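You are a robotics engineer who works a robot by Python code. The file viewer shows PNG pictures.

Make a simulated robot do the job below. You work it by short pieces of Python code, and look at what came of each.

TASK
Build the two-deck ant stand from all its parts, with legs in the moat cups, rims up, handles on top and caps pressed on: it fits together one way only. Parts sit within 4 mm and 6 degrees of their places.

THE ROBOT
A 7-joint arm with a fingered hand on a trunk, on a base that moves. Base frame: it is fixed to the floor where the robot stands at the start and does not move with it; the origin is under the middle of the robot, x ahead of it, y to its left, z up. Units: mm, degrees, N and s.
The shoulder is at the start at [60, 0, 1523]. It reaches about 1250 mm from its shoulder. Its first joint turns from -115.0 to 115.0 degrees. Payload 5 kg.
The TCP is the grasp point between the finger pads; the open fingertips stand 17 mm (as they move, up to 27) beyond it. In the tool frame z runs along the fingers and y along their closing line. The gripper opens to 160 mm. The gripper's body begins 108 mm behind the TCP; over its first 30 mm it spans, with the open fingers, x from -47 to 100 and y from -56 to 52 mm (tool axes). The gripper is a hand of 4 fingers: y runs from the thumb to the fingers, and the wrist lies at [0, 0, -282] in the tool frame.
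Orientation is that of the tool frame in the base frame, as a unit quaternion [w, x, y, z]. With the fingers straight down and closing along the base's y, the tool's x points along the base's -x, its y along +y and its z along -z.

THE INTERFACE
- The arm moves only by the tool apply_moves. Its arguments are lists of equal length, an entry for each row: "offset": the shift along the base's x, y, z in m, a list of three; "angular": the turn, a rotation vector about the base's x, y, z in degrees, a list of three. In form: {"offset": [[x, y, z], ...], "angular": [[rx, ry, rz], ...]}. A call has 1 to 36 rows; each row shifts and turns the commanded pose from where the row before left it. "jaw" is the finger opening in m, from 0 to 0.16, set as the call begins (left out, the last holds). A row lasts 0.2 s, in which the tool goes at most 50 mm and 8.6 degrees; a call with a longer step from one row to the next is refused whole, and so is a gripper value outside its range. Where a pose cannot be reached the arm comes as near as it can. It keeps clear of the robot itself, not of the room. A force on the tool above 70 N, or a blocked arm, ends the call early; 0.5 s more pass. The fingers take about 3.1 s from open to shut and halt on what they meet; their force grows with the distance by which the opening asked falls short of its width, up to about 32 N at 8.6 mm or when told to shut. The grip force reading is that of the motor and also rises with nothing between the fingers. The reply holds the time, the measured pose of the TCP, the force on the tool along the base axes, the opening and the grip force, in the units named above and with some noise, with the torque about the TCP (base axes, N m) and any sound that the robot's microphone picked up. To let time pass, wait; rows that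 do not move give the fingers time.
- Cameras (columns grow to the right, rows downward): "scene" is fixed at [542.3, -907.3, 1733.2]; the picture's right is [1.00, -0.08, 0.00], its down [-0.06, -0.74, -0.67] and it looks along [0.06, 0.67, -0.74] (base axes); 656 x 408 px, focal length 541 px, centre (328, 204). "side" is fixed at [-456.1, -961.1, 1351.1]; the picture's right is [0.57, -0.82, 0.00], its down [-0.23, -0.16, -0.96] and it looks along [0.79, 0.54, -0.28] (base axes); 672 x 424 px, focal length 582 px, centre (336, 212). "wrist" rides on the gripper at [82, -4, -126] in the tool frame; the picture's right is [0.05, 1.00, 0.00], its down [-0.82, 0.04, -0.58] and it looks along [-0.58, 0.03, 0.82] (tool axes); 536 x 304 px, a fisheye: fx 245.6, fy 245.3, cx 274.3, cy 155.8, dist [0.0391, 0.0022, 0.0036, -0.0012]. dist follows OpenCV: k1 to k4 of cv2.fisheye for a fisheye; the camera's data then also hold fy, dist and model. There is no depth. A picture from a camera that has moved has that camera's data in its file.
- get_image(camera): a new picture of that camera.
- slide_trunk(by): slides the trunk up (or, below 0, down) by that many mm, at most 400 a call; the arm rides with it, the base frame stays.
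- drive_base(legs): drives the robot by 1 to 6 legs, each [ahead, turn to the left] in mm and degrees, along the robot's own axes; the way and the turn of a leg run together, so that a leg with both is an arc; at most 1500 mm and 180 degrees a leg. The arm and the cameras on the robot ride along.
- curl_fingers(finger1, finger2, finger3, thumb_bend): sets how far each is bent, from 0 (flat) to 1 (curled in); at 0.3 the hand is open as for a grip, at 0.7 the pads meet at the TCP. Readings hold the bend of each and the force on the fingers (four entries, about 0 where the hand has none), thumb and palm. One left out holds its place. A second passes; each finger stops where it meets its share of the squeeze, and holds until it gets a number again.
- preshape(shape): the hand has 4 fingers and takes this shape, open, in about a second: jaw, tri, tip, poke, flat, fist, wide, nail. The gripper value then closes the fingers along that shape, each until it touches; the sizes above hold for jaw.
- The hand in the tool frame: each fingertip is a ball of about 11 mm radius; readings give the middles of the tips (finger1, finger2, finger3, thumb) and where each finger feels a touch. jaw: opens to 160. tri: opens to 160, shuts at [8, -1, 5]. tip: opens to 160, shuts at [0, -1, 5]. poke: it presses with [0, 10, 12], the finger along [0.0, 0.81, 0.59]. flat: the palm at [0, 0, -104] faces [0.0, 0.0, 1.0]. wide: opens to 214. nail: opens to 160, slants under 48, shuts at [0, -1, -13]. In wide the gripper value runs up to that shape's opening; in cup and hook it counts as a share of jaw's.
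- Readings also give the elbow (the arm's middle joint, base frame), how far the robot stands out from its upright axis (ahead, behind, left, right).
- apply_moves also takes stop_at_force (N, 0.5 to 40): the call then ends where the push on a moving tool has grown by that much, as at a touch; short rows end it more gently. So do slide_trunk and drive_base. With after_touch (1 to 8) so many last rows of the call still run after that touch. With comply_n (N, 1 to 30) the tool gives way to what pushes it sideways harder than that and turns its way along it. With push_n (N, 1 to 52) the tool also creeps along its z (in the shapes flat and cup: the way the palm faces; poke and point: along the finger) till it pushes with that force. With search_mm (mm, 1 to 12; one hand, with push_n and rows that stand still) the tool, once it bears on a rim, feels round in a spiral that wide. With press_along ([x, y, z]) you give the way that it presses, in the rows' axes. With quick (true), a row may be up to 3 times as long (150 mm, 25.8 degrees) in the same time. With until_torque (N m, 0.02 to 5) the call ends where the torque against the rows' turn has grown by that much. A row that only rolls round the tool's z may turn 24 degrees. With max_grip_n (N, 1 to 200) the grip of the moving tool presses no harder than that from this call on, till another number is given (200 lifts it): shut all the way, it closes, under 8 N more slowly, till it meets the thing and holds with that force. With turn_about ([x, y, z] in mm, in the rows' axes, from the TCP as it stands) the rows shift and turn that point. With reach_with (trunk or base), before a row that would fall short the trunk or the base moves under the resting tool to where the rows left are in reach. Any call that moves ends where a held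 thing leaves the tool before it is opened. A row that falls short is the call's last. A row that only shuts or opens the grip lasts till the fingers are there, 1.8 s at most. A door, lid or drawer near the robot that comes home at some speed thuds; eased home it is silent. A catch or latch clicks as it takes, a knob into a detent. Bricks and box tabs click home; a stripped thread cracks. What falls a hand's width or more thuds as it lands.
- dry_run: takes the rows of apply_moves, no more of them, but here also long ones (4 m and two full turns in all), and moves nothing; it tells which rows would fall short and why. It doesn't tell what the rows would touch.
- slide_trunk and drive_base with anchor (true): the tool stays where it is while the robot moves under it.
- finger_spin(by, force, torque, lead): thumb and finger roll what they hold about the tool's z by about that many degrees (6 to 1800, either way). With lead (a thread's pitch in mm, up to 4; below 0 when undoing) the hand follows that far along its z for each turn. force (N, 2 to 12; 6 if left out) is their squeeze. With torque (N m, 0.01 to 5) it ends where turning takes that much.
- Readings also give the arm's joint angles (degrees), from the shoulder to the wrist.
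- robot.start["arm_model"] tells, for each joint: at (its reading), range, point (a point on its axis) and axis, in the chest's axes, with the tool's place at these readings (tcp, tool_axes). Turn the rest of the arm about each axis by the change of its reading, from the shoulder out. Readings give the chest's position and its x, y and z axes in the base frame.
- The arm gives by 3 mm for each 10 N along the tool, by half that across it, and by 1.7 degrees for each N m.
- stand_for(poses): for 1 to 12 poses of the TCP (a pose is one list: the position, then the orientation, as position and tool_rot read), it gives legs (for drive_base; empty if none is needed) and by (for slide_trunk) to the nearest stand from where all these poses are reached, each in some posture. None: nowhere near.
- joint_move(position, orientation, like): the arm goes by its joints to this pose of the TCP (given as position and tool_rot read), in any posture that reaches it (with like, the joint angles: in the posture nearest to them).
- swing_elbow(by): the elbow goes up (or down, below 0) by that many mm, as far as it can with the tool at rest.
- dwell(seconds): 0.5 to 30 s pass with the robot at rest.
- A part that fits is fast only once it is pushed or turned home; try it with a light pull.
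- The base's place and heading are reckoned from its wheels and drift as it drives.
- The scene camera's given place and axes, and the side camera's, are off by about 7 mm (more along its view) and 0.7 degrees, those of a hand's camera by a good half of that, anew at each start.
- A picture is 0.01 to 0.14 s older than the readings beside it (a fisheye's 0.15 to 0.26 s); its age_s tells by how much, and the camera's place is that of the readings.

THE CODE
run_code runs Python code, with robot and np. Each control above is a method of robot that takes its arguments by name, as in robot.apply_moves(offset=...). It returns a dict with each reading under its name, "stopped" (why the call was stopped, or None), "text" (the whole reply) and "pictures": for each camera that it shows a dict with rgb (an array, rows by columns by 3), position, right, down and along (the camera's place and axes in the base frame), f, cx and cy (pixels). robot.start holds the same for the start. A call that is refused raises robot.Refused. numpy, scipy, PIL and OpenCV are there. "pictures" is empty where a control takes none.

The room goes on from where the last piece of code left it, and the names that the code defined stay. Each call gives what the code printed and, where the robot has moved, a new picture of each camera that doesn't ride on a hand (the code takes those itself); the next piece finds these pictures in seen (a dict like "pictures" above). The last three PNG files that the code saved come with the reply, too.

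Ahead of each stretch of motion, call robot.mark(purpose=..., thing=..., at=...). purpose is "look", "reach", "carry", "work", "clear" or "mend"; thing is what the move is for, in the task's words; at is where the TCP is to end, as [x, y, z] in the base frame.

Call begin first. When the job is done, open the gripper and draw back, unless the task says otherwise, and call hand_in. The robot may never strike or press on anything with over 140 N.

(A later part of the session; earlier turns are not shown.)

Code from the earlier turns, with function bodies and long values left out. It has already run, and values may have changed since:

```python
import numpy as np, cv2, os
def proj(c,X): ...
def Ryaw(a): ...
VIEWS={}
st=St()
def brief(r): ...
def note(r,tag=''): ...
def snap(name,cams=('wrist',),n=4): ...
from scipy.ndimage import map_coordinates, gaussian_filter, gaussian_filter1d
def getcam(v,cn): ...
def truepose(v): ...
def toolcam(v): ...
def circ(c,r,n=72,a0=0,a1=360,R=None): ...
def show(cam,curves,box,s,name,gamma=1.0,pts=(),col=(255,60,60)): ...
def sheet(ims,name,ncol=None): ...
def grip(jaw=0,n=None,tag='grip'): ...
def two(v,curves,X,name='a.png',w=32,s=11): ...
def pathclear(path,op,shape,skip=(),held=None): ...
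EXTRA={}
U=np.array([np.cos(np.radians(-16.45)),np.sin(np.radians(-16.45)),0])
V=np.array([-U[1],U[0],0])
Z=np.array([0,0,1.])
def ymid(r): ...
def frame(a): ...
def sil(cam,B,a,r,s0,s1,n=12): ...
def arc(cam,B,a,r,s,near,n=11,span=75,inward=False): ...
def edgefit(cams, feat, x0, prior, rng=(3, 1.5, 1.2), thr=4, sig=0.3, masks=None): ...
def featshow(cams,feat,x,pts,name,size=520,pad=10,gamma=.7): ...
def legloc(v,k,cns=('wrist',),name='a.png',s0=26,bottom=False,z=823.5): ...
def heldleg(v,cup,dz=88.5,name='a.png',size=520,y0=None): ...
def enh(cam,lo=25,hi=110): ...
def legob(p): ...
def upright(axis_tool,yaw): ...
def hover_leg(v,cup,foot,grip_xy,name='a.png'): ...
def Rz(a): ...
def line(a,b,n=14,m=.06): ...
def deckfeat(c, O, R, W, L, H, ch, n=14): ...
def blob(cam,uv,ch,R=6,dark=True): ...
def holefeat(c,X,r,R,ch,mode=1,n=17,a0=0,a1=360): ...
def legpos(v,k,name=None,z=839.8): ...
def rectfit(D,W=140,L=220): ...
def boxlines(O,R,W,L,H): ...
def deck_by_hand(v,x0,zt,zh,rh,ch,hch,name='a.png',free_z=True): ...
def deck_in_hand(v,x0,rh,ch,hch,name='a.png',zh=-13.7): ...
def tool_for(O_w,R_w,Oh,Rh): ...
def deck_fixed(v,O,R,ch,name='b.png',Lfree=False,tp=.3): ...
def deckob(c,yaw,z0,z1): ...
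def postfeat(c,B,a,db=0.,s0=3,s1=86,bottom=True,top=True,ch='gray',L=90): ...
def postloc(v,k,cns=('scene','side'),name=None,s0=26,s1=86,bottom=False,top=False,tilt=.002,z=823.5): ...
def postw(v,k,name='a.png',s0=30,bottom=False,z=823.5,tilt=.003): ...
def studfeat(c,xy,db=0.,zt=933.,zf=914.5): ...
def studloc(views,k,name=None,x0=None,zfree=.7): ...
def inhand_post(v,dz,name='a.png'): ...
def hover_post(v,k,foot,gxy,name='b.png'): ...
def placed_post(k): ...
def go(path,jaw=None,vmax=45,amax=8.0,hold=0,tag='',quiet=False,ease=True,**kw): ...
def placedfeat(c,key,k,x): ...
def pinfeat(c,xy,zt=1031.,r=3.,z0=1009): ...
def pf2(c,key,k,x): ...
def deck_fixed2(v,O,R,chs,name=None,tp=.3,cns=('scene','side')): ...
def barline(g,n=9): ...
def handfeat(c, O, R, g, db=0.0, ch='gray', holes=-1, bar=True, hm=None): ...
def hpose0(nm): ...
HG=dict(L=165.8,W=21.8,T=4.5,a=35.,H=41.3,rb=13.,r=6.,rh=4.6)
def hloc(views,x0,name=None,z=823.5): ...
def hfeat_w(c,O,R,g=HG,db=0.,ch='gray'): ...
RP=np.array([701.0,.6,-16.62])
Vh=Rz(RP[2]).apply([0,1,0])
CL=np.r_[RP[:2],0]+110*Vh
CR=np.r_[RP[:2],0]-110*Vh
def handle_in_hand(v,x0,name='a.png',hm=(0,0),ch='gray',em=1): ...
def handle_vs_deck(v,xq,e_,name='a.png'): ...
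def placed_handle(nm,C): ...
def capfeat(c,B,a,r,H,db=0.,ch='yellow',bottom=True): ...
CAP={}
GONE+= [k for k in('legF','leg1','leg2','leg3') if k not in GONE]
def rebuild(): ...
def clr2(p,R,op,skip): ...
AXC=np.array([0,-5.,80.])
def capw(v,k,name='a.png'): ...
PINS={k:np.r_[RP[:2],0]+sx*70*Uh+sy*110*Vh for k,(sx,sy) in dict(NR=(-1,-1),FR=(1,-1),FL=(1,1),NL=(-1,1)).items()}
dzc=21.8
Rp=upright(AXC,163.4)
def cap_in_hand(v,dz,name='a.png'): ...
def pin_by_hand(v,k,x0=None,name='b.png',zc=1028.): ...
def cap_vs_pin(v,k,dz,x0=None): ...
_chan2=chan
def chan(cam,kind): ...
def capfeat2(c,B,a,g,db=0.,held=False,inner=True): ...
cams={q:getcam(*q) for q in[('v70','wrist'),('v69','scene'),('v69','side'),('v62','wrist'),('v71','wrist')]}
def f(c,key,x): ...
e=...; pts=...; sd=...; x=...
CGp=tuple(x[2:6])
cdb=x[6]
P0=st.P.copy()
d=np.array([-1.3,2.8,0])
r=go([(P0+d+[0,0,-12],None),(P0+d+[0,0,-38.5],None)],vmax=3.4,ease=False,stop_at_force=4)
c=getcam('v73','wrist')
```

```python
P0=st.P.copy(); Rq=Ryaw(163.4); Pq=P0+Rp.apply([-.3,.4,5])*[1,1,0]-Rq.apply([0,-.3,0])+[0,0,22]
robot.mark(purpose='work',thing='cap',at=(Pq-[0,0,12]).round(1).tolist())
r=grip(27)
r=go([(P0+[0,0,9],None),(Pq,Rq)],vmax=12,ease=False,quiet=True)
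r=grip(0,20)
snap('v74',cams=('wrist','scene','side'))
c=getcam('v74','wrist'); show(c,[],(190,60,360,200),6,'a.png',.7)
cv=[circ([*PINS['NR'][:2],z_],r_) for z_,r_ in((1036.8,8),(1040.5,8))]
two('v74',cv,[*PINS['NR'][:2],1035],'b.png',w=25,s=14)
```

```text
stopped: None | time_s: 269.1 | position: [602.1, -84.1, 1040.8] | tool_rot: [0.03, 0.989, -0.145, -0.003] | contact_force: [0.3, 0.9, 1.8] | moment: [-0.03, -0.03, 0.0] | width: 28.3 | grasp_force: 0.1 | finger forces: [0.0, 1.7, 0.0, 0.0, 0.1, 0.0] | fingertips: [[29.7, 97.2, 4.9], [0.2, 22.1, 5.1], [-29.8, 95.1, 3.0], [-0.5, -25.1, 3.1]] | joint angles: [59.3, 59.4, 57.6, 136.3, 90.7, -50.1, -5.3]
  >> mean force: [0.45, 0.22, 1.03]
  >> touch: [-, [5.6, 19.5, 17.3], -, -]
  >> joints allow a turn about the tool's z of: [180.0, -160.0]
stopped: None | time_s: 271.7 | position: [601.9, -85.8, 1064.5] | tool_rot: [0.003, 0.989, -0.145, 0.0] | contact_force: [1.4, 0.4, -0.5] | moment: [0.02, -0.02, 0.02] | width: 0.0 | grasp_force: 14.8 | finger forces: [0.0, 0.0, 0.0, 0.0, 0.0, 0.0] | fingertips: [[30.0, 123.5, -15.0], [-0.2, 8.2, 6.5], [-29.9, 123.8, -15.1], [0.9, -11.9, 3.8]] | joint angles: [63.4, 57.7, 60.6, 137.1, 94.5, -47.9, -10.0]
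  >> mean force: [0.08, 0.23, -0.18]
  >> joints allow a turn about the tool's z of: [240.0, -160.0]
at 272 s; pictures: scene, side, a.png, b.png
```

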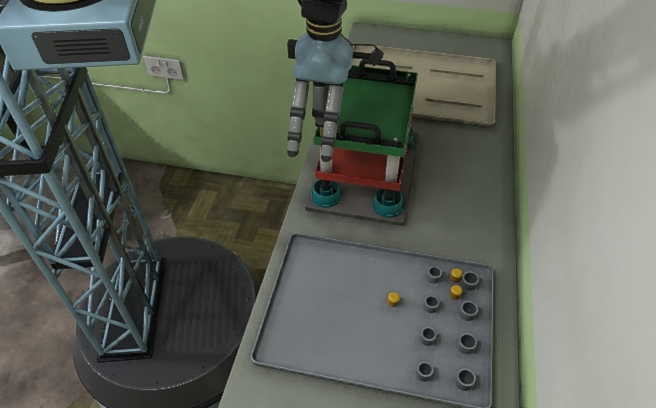

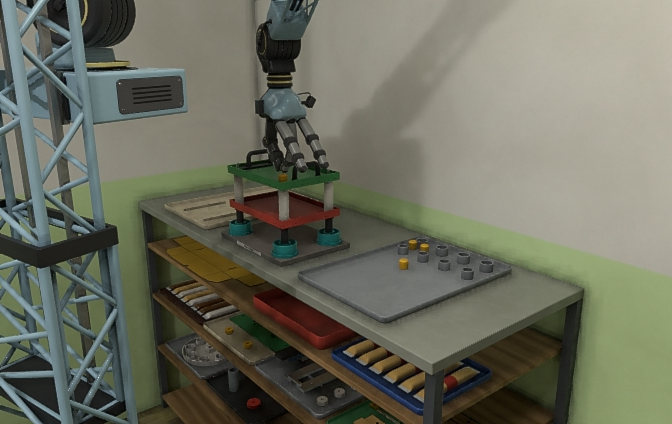

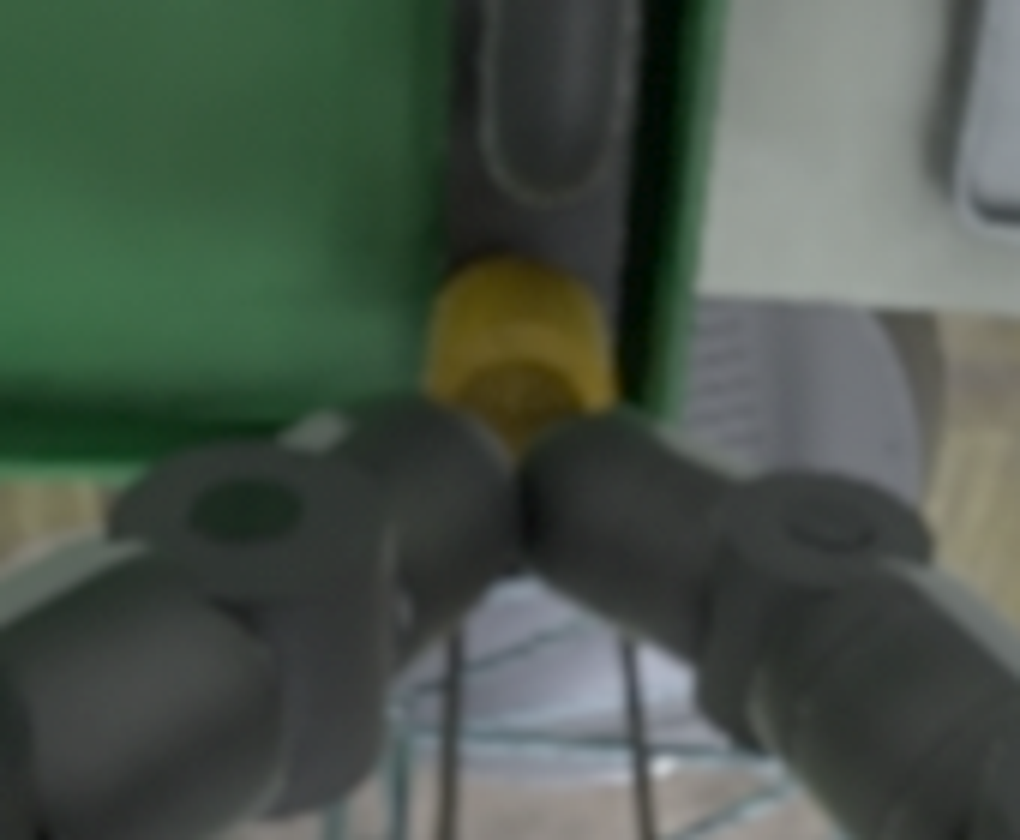

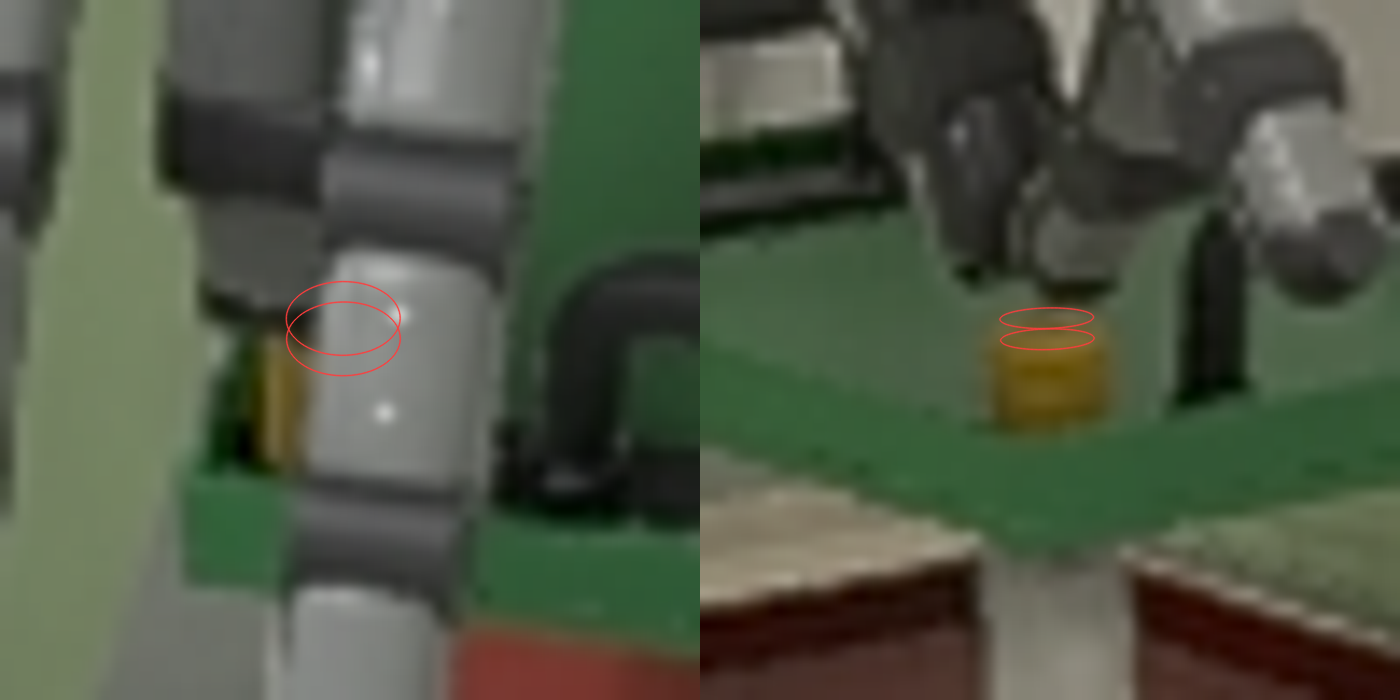

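```python
P0=st.P.copy()
off=[[0,0,-.004]]*2+[[0,0,-.0016]]*12
r=robot.apply_moves(offset=off,angular=[[0,0,0]]*len(off),stop_at_force=28); note(r,'press'); brief(r)
st.P=np.r_[P0[:2],r['position'][2]] if r['stopped'] else P0+np.sum(off,0)*1000
snap('v75',cams=('wrist','scene','side'))
c=getcam('v75','wrist'); show(c,[],(190,60,360,200),6,'a.png',.7)
two('v75',cv,[*PINS['NR'][:2],1035],'b.png',w=25,s=14)
```

```text
stopped: stopped in row 9: the force on the tool changed by as much as was asked; the commanded pose now lies on the row's line, as far along as the tool got | time_s: 274.0 | position: [600.5, -85.1, 1057.3] | tool_rot: [0.003, 0.989, -0.145, 0.001] | contact_force: [-0.3, -1.1, 7.3] | moment: [-0.05, 0.0, 0.0] | width: 0.0 | grasp_force: 14.3 | finger forces: [0.0, 0.0, 0.1, 0.0, 0.0, 0.1] | fingertips: [[29.4, 101.6, 1.2], [-0.5, 5.0, 4.5], [-30.2, 102.5, 1.3], [-0.4, -11.4, 2.8]] | joint angles: [62.8, 58.0, 59.6, 136.9, 93.5, -47.4, -9.3]
  >> joints allow a turn about the tool's z of: [180.0, -160.0]
  >> heard: snap
  >> stopped in row 9: the force on the tool changed by as much as was asked; the commanded pose now lies on the row's line, as far along as the tool got
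at 274 s; pictures: scene, side, a.png, b.png
```

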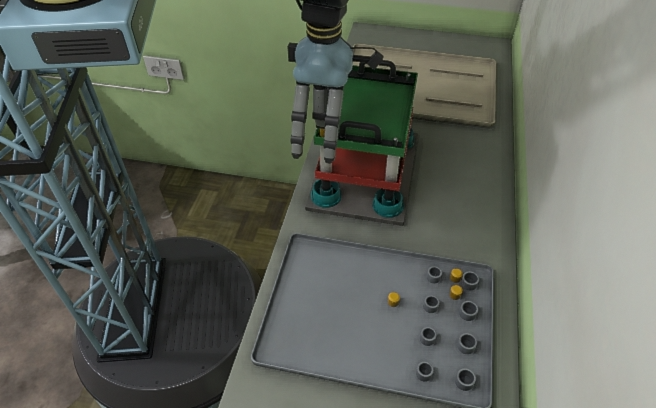

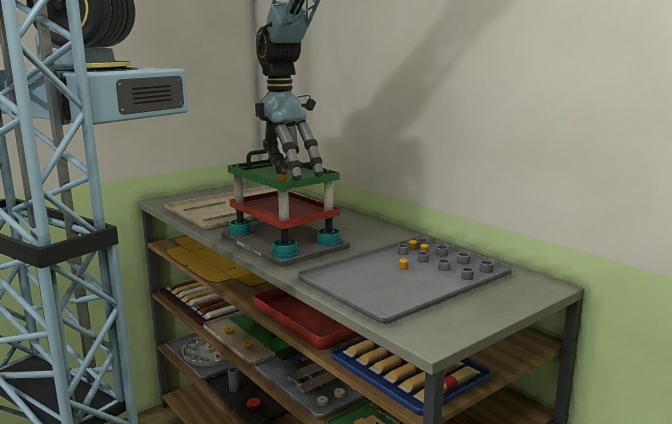

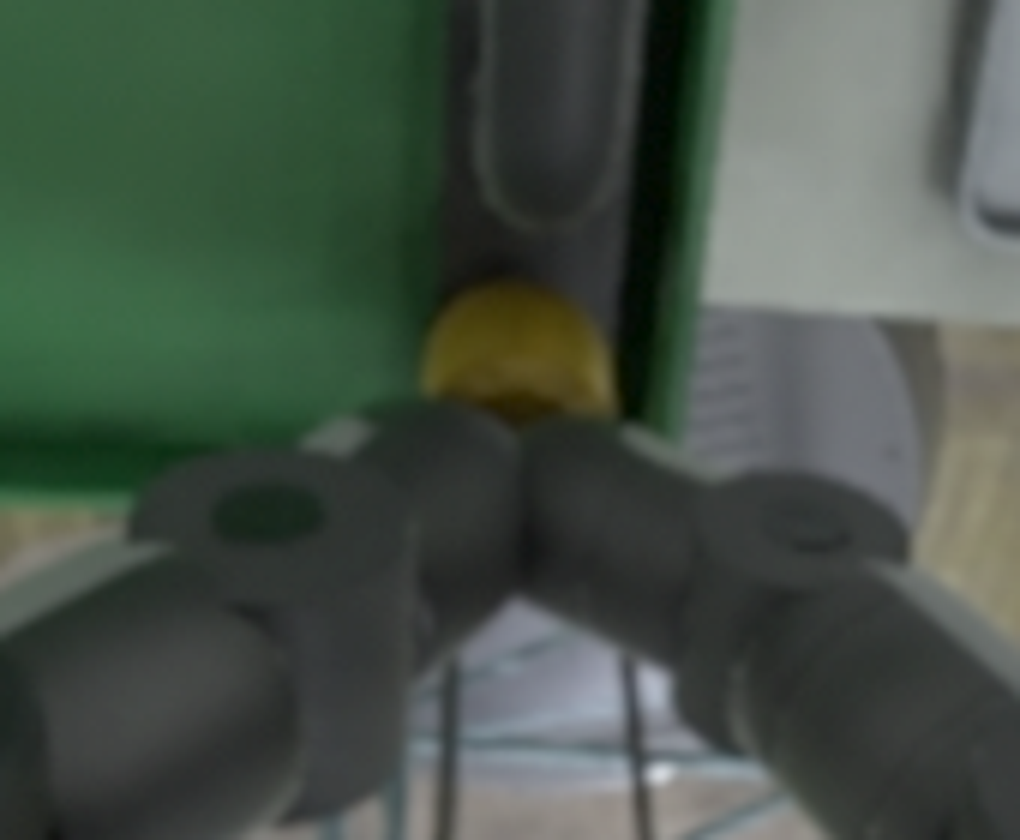

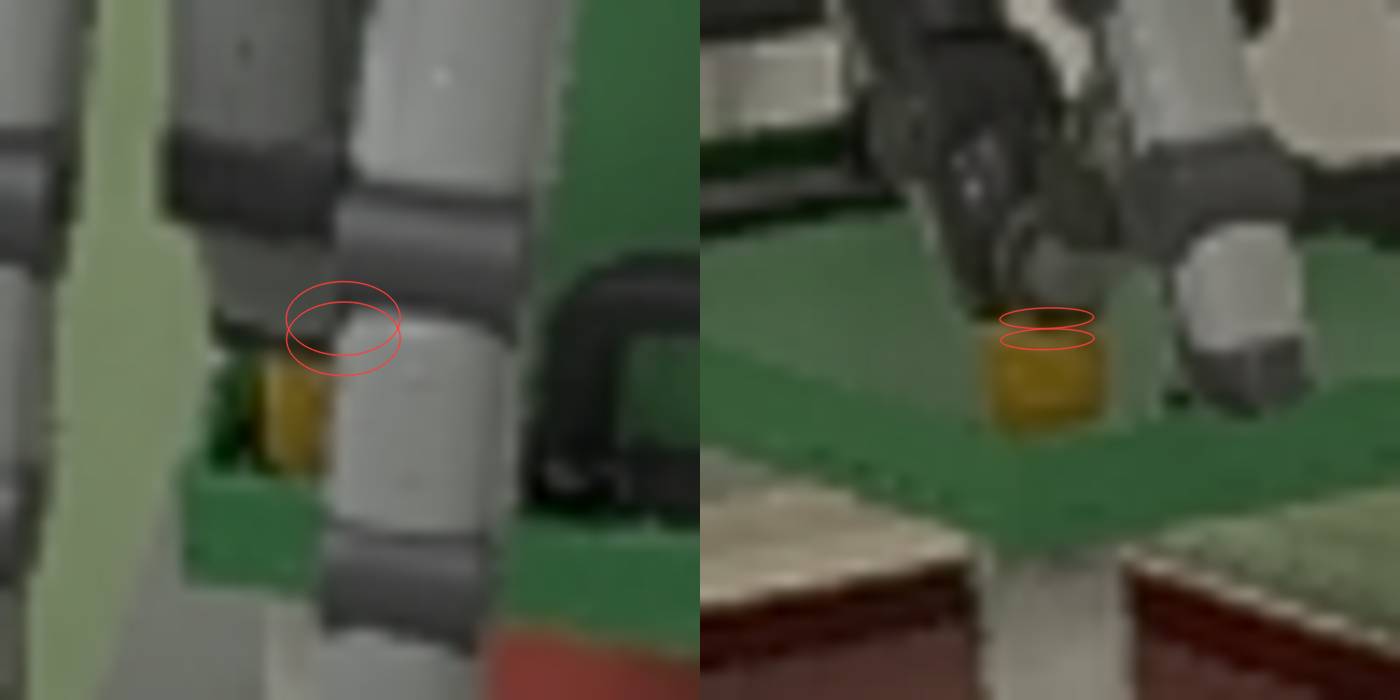

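```python
def placed_cap(k): EXTRA['CAP'+k]=[(PINS[k][:2],10.5,1015,1037)]; rebuild()
placed_cap('NR')
P0=st.P.copy(); Rg=upright(AXC,158); Pg=np.r_[CAP['capB'],840.2]-Rg.apply([0,.3,5])
path=[(P0+[0,0,18],None),(P0-70*V+8*U+[0,0,20],Rg),(Pg+[-28,62,150],Rg),(Pg+[0,0,62],Rg),(Pg+[0,0,30],Rg)]
pc=pathclear(path,38,'tip',skip=('CAPNR','POSTNR')); print(pc); assert pc[0]>8
robot.mark(purpose='reach',thing='cap',at=Pg.round(1).tolist())
r=go(path,jaw=38,vmax=42,hold=2,max_grip_n=14)
snap('v76',cams=('wrist','scene','side'))
def capw(v,k,name='a.png'):
    cams={0:getcam(v,'wrist')}
    f=lambda c,key,x:capfeat2(c,np.array([x[0],x[1],823.5]),Z,CGp,x[2])
    x,sd,pts,e=edgefit(cams,f,[*CAP[k],cdb],[4,4,.4],rng=(6,3,1.3),thr=3); P,Rt=truepose(v)
    print(k,'by hand',x,sd,round(e,2),'fixed',CAP[k],' cap - hand(xy)',x[:2]-(P+Rt.apply([0,.5,5]))[:2],'hand z',P[2])
    if name: featshow(cams,f,x,pts,name,size=600,pad=30)
    return x[:2]-(P+Rt.apply([0,.5,5]))[:2],P[2]
dxy,hz=capw('v76','capB')
two('v76',[circ([*PINS['NR'][:2],1036.8],8)],[*PINS['NR'][:2],1030],'b.png',w=25,s=14)
```

```text
(16.6, 'HR', array([ 594., -123., 1076.]))
cmd [ 711.03 -360.9   875.17] stopped: None | time_s: 277.0 | position: [710.0, -363.8, 873.8] | tool_rot: [0.032, 0.981, -0.191, -0.007] | contact_force: [0.2, -0.2, 0.5] | moment: [-0.01, -0.02, 0.02] | width: 37.4 | grasp_force: 0.1 | finger forces: [0.0, 0.0, 0.0, 0.1, 0.1, 0.1] | fingertips: [[30.0, 125.9, -14.5], [-0.4, 28.3, 6.2], [-29.9, 125.4, -13.9], [-0.4, -30.5, 5.0]] | joint angles: [67.2, 78.1, 45.5, 99.6, 93.9, -47.5, -41.0]
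  >> mean force: [0.18, -0.29, -0.31]
  >> joints allow a turn about the tool's z of: [250.0, -130.0]
capB by hand [ 709.38 -363.11    0.75] [0.09 0.1  0.1 ] 0.19 fixed [ 710.81 -361.47]  cap - hand(xy) [-0.69  1.44] hand z 873.8856137709657
at 277 s; pictures: scene, side, a.png, b.png
```

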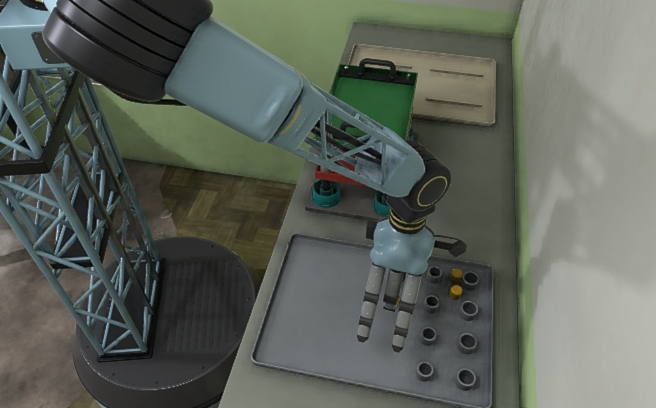

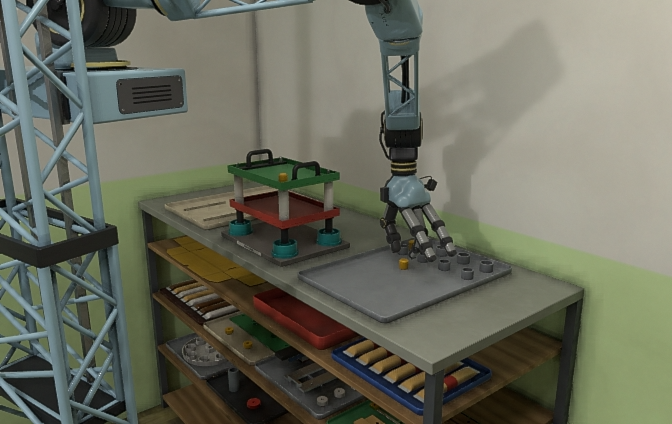

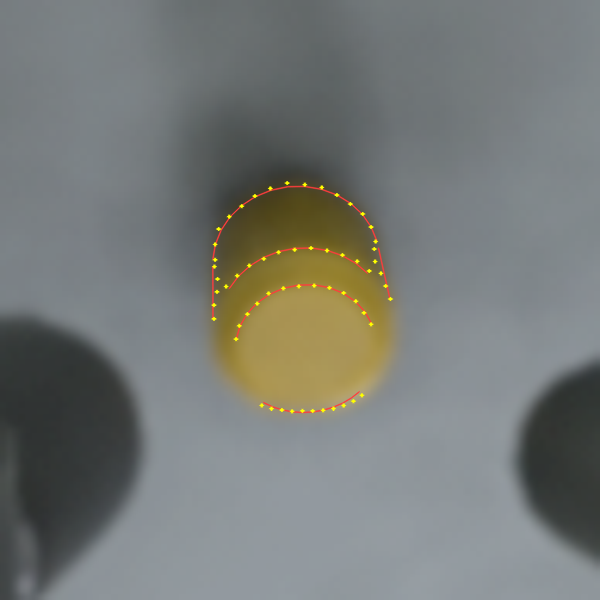

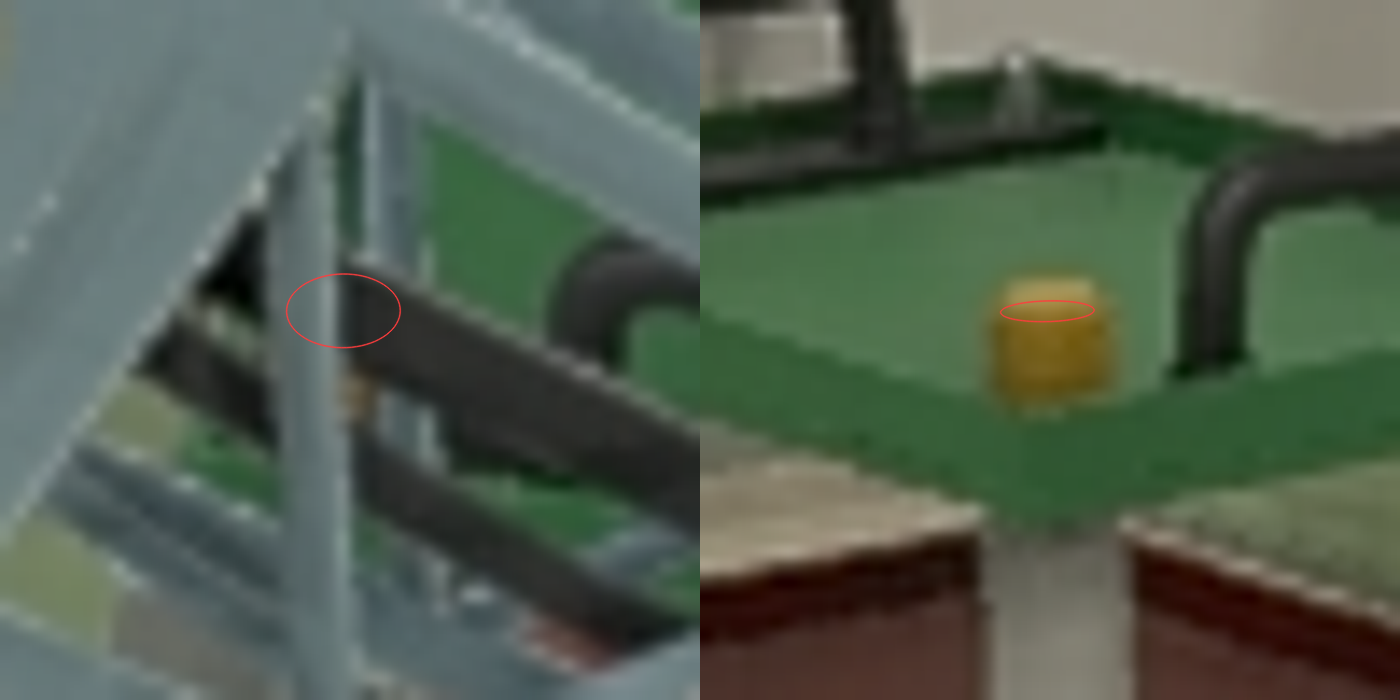

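```python
ims=[]
for v in('v72','v73','v74','v75','v76'):
    c=getcam(v,'side'); m=proj(c,[*PINS['NR'][:2],1033])[0]
    cvs=[np.array([[*(PINS['NR'][:2]+s*np.array([.57,-.82])),z_] for s in(13,20)]) for z_ in(1025,1030,1035,1040)]
    ims.append(show(c,cvs,(m[0]-10,m[1]-10,m[0]+10,m[1]+10),18,None,.7))
    zz=np.arange(1020,1048.1,2.); X=np.array([[*PINS['NR'][:2],z_] for z_ in zz]); uv=proj(c,X)
    print(v,'rb',np.round(map_coordinates(chan(c,'rb'),[uv[:,1]-.5,uv[:,0]-.5],order=1)).astype(int),'R',np.round(map_coordinates(chan(c,'R'),[uv[:,1]-.5,uv[:,0]-.5],order=1)).astype(int))
print(zz)
c=getcam('v69','side'); m=proj(c,[*CAP['capA'],838])[0]
cvs=[np.array([[*(CAP['capA']+s*np.array([.57,-.82])),z_] for s in(13,20)]) for z_ in(823.5,833.5,843.5)]
ims.append(show(c,cvs,(m[0]-10,m[1]-10,m[0]+10,m[1]+10),18,None,.7)); sheet(ims,'a.png',3)
zz=np.arange(-4,30.1,2.); uv=proj(c,np.array([[*CAP['capA'],823.5+z_] for z_ in zz])); print(zz); print('tray cap rb',np.round(map_coordinates(chan(c,'rb'),[uv[:,1]-.5,uv[:,0]-.5],order=1)).astype(int),np.round(map_coordinates(chan(c,'R'),[uv[:,1]-.5,uv[:,0]-.5],order=1)).astype(int))
# handle heights in the fixed cameras
for nm,C in(('L',CL),('R',CR)):
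    cams={q:getcam(*q) for q in[('v70','side'),('v76','side')]+([('v76','scene')] if nm=='L' else [])}
    f=lambda c,key,x:[(X,O,'G',1) for X,O,_,_ in handfeat(c,np.array(x[:3]),Rz(RP[2]),HG,x[3],holes=None)[4:]]
    x,sd,pts,e=edgefit(cams,f,[C[0],C[1],1011,0],[1,1,3,.3],rng=(2.5,1.5,1.2),thr=3); print(nm,x,sd,e)
ims=[]
for v in('v73','v74','v75'):
    cams={0:getcam(v,'wrist')}; sxy=np.array([601.,-85.5])
    f=lambda c,key,x:[(X,O,'rb',-1) for X,O in arc(c,np.array(x[:3]),Z,CGp[0]+cdb,0,True,15,80)]
    x,sd,pts,e=edgefit(cams,f,[*sxy,1018],[.5,.5,5],rng=(4,2,1.2),thr=3); print(v,'foot by hand',x,sd,truepose(v)[0])
    c=cams[0]; D=np.array([699.7,-.5,0]); ims.append(show(c,[q[0] for q in f(c,0,x)]+boxlines(np.r_[D[:2],1005.6],Rz(RP[2]),180,260,18)+boxlines(np.r_[(D-110*Vh)[:2],1011],Rz(RP[2]),166,22,4.5),(225,60,325,170),6,None,.6,pts[0]))
sheet(ims,'b.png')
```

```text
v72 rb [ 0  2  3  5  8 11 12 10  7  6  6  6  5  5  5] R [35 25 33 38 51 66 72 63 58 58 58 58 58 58 58]
v73 rb [11 18 24 26 24 23 23 26 34 44 51 49 39 23 12] R [33 22 25 33 35 36 38 41 41 72 88 91 83 58 58]
v74 rb [29 46 60 67 71 74 78 79 74 59 41 25 14  8  7] R [ 52  58  66  82  84  81  85  99 106  89  78  62  40  23  35]
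v75 rb [27 44 58 66 71 73 74 71 62 48 31 18 11  8  7] R [52 56 62 80 81 81 83 86 89 59 34 31 45 55 58]
v76 rb [33 53 69 76 81 84 88 91 95 93 79 56 29 10  4] R [ 63  70  78  93  95  99 104 111 125 144 143 116  77  66  65]
[1020. 1022. 1024. 1026. 1028. 1030. 1032. 1034. 1036. 1038. 1040. 1042. 1044. 1046. 1048.]
[-4. -2.  0.  2.  4.  6.  8. 10. 12. 14. 16. 18. 20. 22. 24. 26. 28. 30.]
tray cap rb [ 48  72  91  99 102 104 107 110 118 129 138 142 133 109  76  42  15   4] [100 111 118 122 123 124 129 140 135 173 208 199 171 166 140 106  84  80]
L [ 731.98  104.47 1012.04   -0.05] [0.3  0.38 0.23 0.11] 0.07324072282013197
R [ 669.43 -104.83 1011.47   -0.02] [1.2  0.92 0.37 0.13] 0.14262947979700014
v73 foot by hand [ 601.08  -86.2  1017.43] [0.76 0.27 1.62] [ 602.05  -85.25 1040.76]
v74 foot by hand [ 601.28  -85.52 1015.46] [1.04 0.4  2.67] [ 601.57  -85.79 1064.02]
v75 foot by hand [ 602.89  -84.75 1020.27] [2.17 0.54 5.29] [ 601.29  -84.83 1056.7 ]
at 277 s; pictures: a.png, b.png
```

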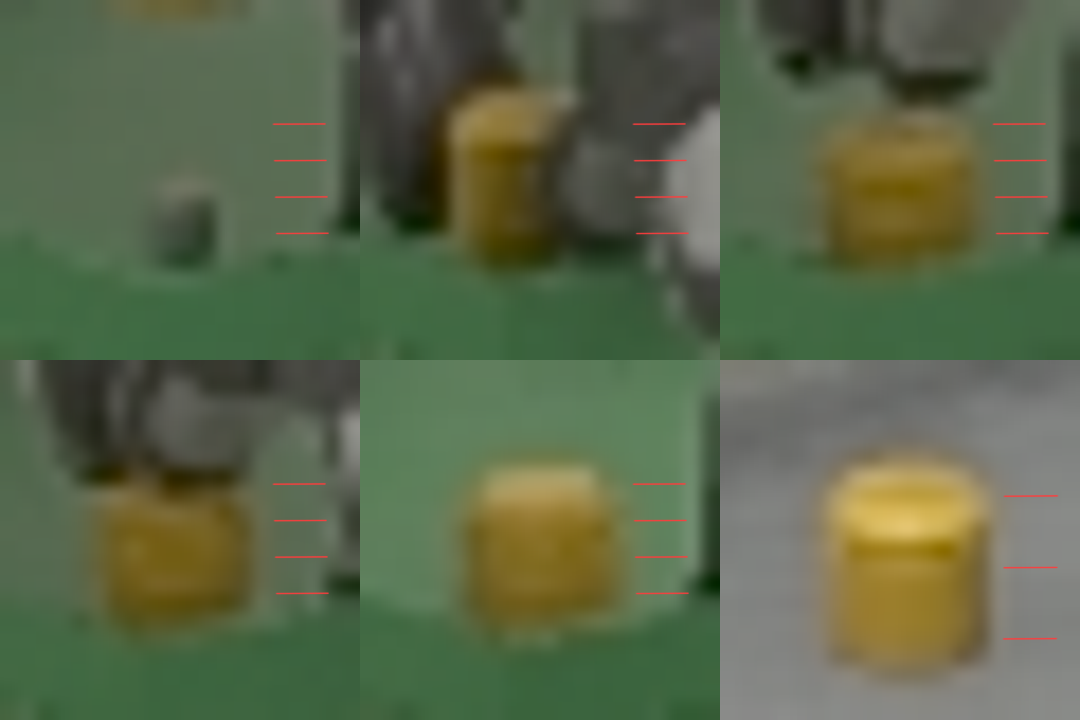

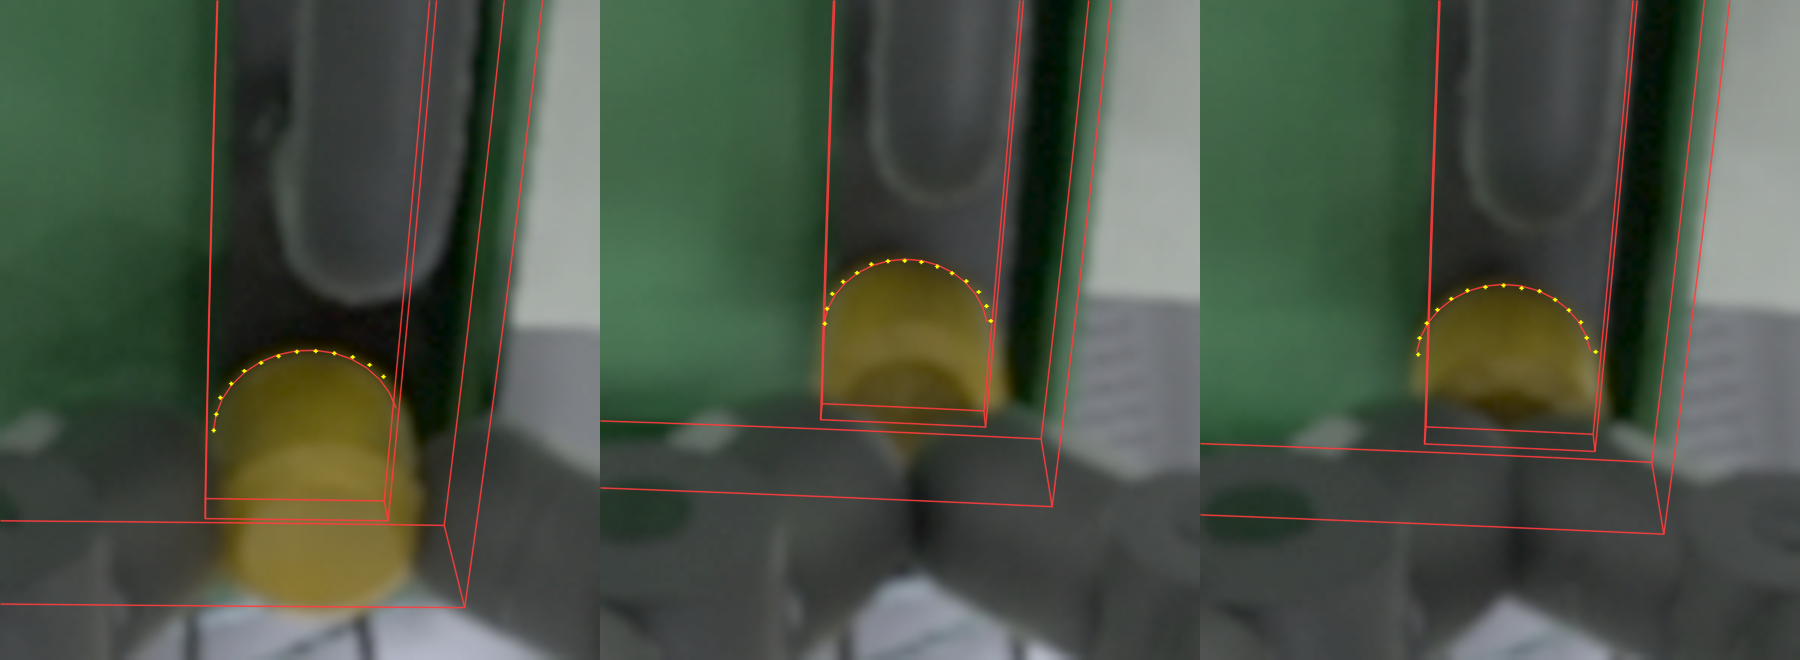

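```python
P0=st.P.copy()
r=go([(np.r_[P0[:2]+dxy*.8,845.9],None)],jaw=32,vmax=5,ease=False,stop_at_force=3)
r=grip(0,14)
assert 16.5<r['width']<22
GONE.append('capB'); rebuild()
dzc=r['position'][2]-823.5; foot=np.array([-.1,-.3,dzc]); Rp=upright(AXC,160); P0=st.P.copy()
Ph=np.r_[PINS['FR'][:2]+[-.5,1.5],1057.]-Rp.apply(foot)
path=[(P0+[0,0,24],None),(P0+[3,34,120],Rp),(Ph-85*V+[0,0,-4],Rp),(Ph-25*V+[0,0,3],Rp),(Ph,Rp)]
pc=pathclear(path,20,'tip',skip=('tray',),held=(10,dzc)); print(pc); assert pc[0]>8
robot.mark(purpose='carry',thing='cap',at=(Ph-[0,0,37]).round(1).tolist())
r=go(path[:1],vmax=10,ease=False,quiet=True); print(r['position'],r['width'],r['finger forces'],r['stopped'])
if r['width']>16 and not r['stopped']:
    r=go(path[1:],vmax=42,hold=2)
    snap('v77',cams=('wrist','scene','side'))
    B,a,Bw,aw,s=cap_vs_pin('v77','FR',dzc,PINS['FR'][:2]+[-1,-1])
    c=getcam('v77','wrist'); show(c,[],(170,20,380,200),5,'c.png',.7)
```

```text
cmd [ 710.48 -359.75  845.9 ] stopped: stopped in row 6: the force on the tool changed by as much as was asked; the commanded pose now lies on the row's line, as far along as the tool got | time_s: 279.1 | position: [711.3, -361.7, 844.8] | tool_rot: [0.032, 0.981, -0.192, -0.006] | contact_force: [-0.4, 0.1, 2.7] | moment: [0.06, -0.02, -0.02] | width: 32.3 | grasp_force: 0.0 | finger forces: [0.0, 0.0, 0.0, 0.0, 2.2, 0.0] | fingertips: [[30.0, 125.9, -14.5], [-0.1, 27.1, 5.7], [-29.9, 125.4, -13.9], [0.5, -27.7, 4.2]] | joint angles: [66.2, 80.4, 44.0, 97.8, 92.3, -46.1, -40.3]
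  >> touch: [-, -, -, [-0.3, -32.0, 19.4]]
  >> joints allow a turn about the tool's z of: [210.0, -130.0]
  >> stopped in row 6: the force on the tool changed by as much as was asked; the commanded pose now lies on the row's line, as far along as the tool got
stopped: None | time_s: 280.6 | position: [709.7, -360.7, 843.5] | tool_rot: [0.032, 0.981, -0.192, -0.006] | contact_force: [-0.3, 0.3, -0.6] | moment: [-0.02, 0.03, 0.0] | width: 19.4 | grasp_force: 13.6 | finger forces: [0.1, 11.1, 0.1, 0.0, 11.6, 0.0] | fingertips: [[30.3, 113.0, -6.3], [-0.2, 18.7, 4.8], [-30.0, 112.7, -4.0], [0.5, -20.6, 3.2]] | joint angles: [66.1, 80.4, 43.9, 97.8, 92.2, -46.1, -40.2]
  >> mean force: [0.02, 0.35, 1.14]
  >> touch: [-, [0.3, 10.9, 2.8], -, [-0.4, -10.5, 2.9]]
  >> joints allow a turn about the tool's z of: [210.0, -130.0]
(18.3, 'held-HR', array([ 737., -122., 1077.]))
[710.6, -362.8, 867.9] 19.4 [0.0, 11.2, 0.1, 0.0, 11.5, 0.0] None
cmd [ 736.53 -122.47 1076.98] stopped: None | time_s: 284.2 | position: [735.2, -124.9, 1075.4] | tool_rot: [0.03, 0.984, -0.175, -0.007] | contact_force: [0.3, -0.8, -0.2] | moment: [-0.02, 0.0, 0.02] | width: 19.4 | grasp_force: 14.3 | finger forces: [0.0, 10.9, 0.0, 0.0, 11.3, 0.0] | fingertips: [[29.6, 94.9, 5.1], [-0.2, 18.7, 4.8], [-30.2, 95.1, 4.5], [0.5, -20.6, 3.2]] | joint angles: [56.3, 60.2, 59.5, 117.3, 106.2, -55.1, -22.4]
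  >> mean force: [0.6, 0.16, -0.25]
  >> touch: [-, [1.3, 11.8, 3.1], -, [-0.2, -9.5, 3.4]]
  >> joints allow a turn about the tool's z of: [230.0, -150.0]
cap in tool: grip [2.26 0.88] foot [ 2.26  0.55 16.43] tilt [0.02 1.64] db 0.82 sd [1.38 0.18 2.21 0.01 0.01 0.26] 0.16
pin FR [ 733.24 -124.25   -0.09    0.15   -0.5 ] [0.38 0.21 0.25 0.42 0.35] 0.19 nominal [ 736.61 -124.83]
cap foot [ 737.03 -127.62 1059.73] tilt [0.81 1.78] pin-foot [-3.79  3.37]
at 284 s; pictures: scene, side, a.png, b.png, c.png
```

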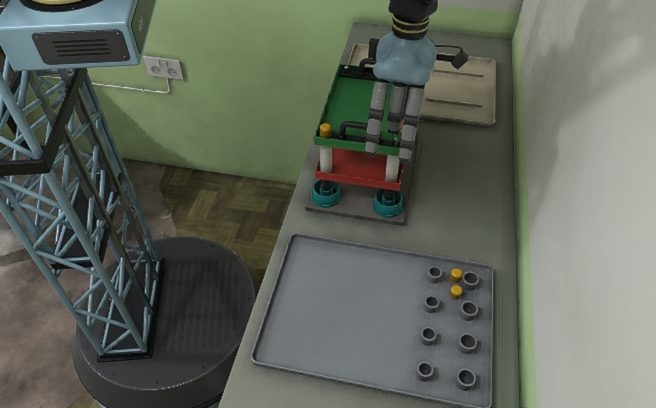

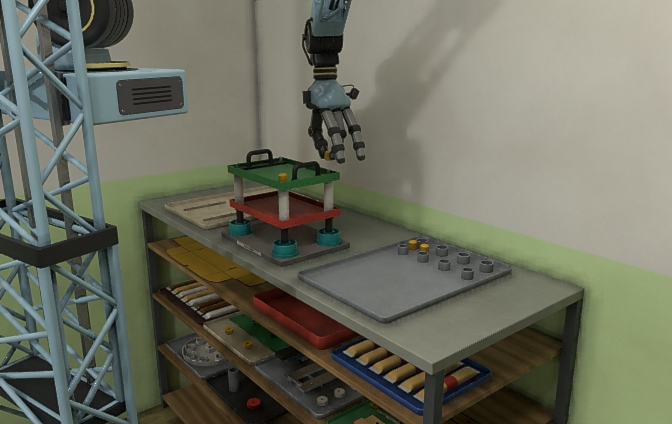

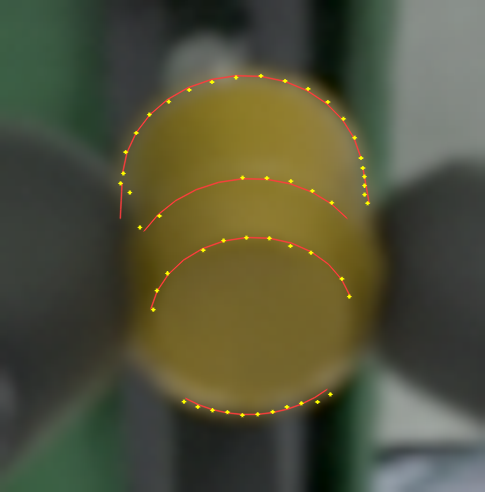

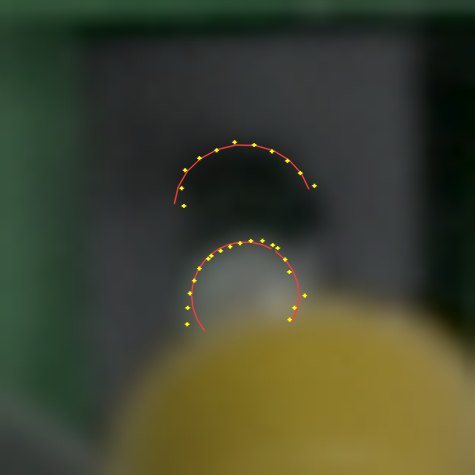

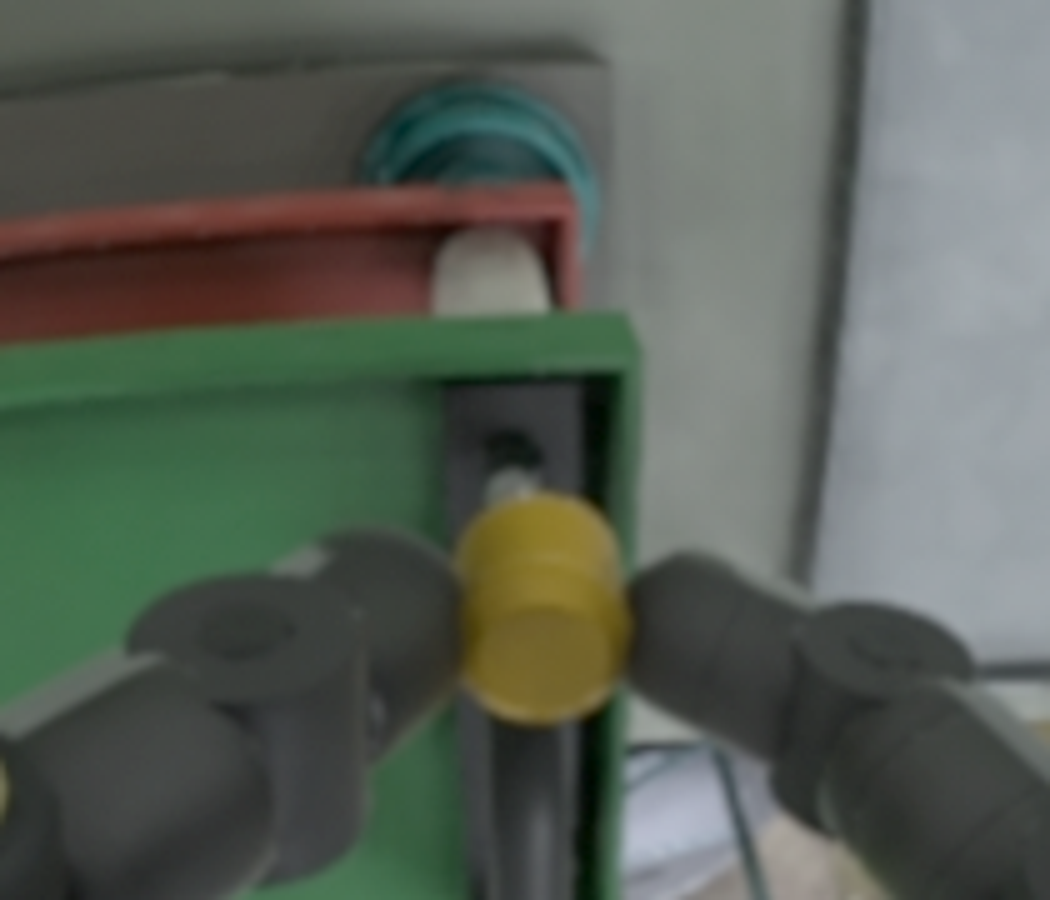

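```python
def cap_in_hand(v,dz,name='a.png'):
    rd=VIEWS[v]['wrist']['read']; ym=ymid(rd); ct={0:toolcam(v)}
    def BA(y):
        a=frame([y[2],y[3],-1]); return np.array([y[0],y[1],5.])-a*(dz-5),a
    def g(c,key,y):
        B,a=BA(y); return capfeat2(c,B,a,CGp,y[4],True)
    y,sy,pw,e=edgefit(ct,g,[0,ym,0,.06,cdb],[1.5,1,.08,.05,.3],rng=(3,2,1.2),thr=2); B,a=BA(y)
    print('cap in tool: grip',y[:2],'foot',B,'tilt',np.degrees(y[2:4]),'db',round(y[4],2),'sd',sy,round(e,2))
    if name: featshow(ct,g,y,pw,name,size=500)
    return B,a
def deck_w(v,name='c.png',x0=None):
    c=getcam(v,'wrist')
    def g(c,k,y):
        O=np.array([y[0],y[1],1005.6+y[3]-.7*y[4]]); return deckfeat(c,O,Rz(y[2]),180+1.4*y[4],260+1.4*y[4],18+1.4*y[4],'green',n=60)
    y,sd,pd,e=edgefit({0:c},g,[*(RP if x0 is None else x0),0,.6],[3,3,.3,1,.3],rng=(4,2,1.3),thr=5); print('deck',y,'sd',sd,round(e,2))
    if name: show(c,[q[0] for q in g(c,0,y)],(0,0,535,303),3,name,.7,pd[0])
    return y
def pinof(y,k):
    sx,sy=dict(NR=(-1,-1),FR=(1,-1),FL=(1,1),NL=(-1,1))[k]; return y[:2]+Rz(y[2]).apply([sx*70,sy*110,0])[:2]
y=deck_w('v72',None); print('NR by deck',pinof(y,'NR'),'dome 600.98 -85.47',truepose('v72')[0])
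y=deck_w('v77'); print('FR by deck',pinof(y,'FR'),truepose('v77')[0])
B,a,Bw,aw,s=cap_vs_pin('v77','FR',19.3,PINS['FR'][:2]+[-3,0])
cs=getcam('v77','side'); m=proj(cs,[*PINS['FR'][:2],1050])[0]
cvs=[np.array([[*PINS['FR'][:2],1020],[*PINS['FR'][:2],1085]]),circ(Bw+[1.5,1.5,0],10)]
show(cs,cvs,(m[0]-14,m[1]-16,m[0]+14,m[1]+16),22,'b.png',.6)
```

```text
deck [700.99   0.44 -16.42   1.55   0.67] sd [0.32 0.26 0.12 0.91 0.49] 0.11
NR by deck [602.75 -85.28] dome 600.98 -85.47 [ 602.6   -87.27 1078.3 ]
deck [697.48   1.11 -16.31  -0.08   1.23] sd [0.54 0.4  0.07 0.78 0.4 ] 0.2
FR by deck [ 733.77 -124.13] [ 735.49 -125.37 1076.1 ]
cap in tool: grip [0.47 1.08] foot [ 0.38  0.67 19.29] tilt [0.39 1.63] db 1.16 sd [0.1  0.12 0.01 0.01 0.1 ] 0.19
pin FR [ 733.16 -124.18   -0.04    0.25   -0.54] [0.39 0.2  0.25 0.43 0.34] 0.17 nominal [ 736.61 -124.83]
cap foot [ 735.16 -127.25 1056.89] tilt [1.16 1.66] pin-foot [-2.    3.07]
at 284 s; pictures: c.png, a.png, b.png
```

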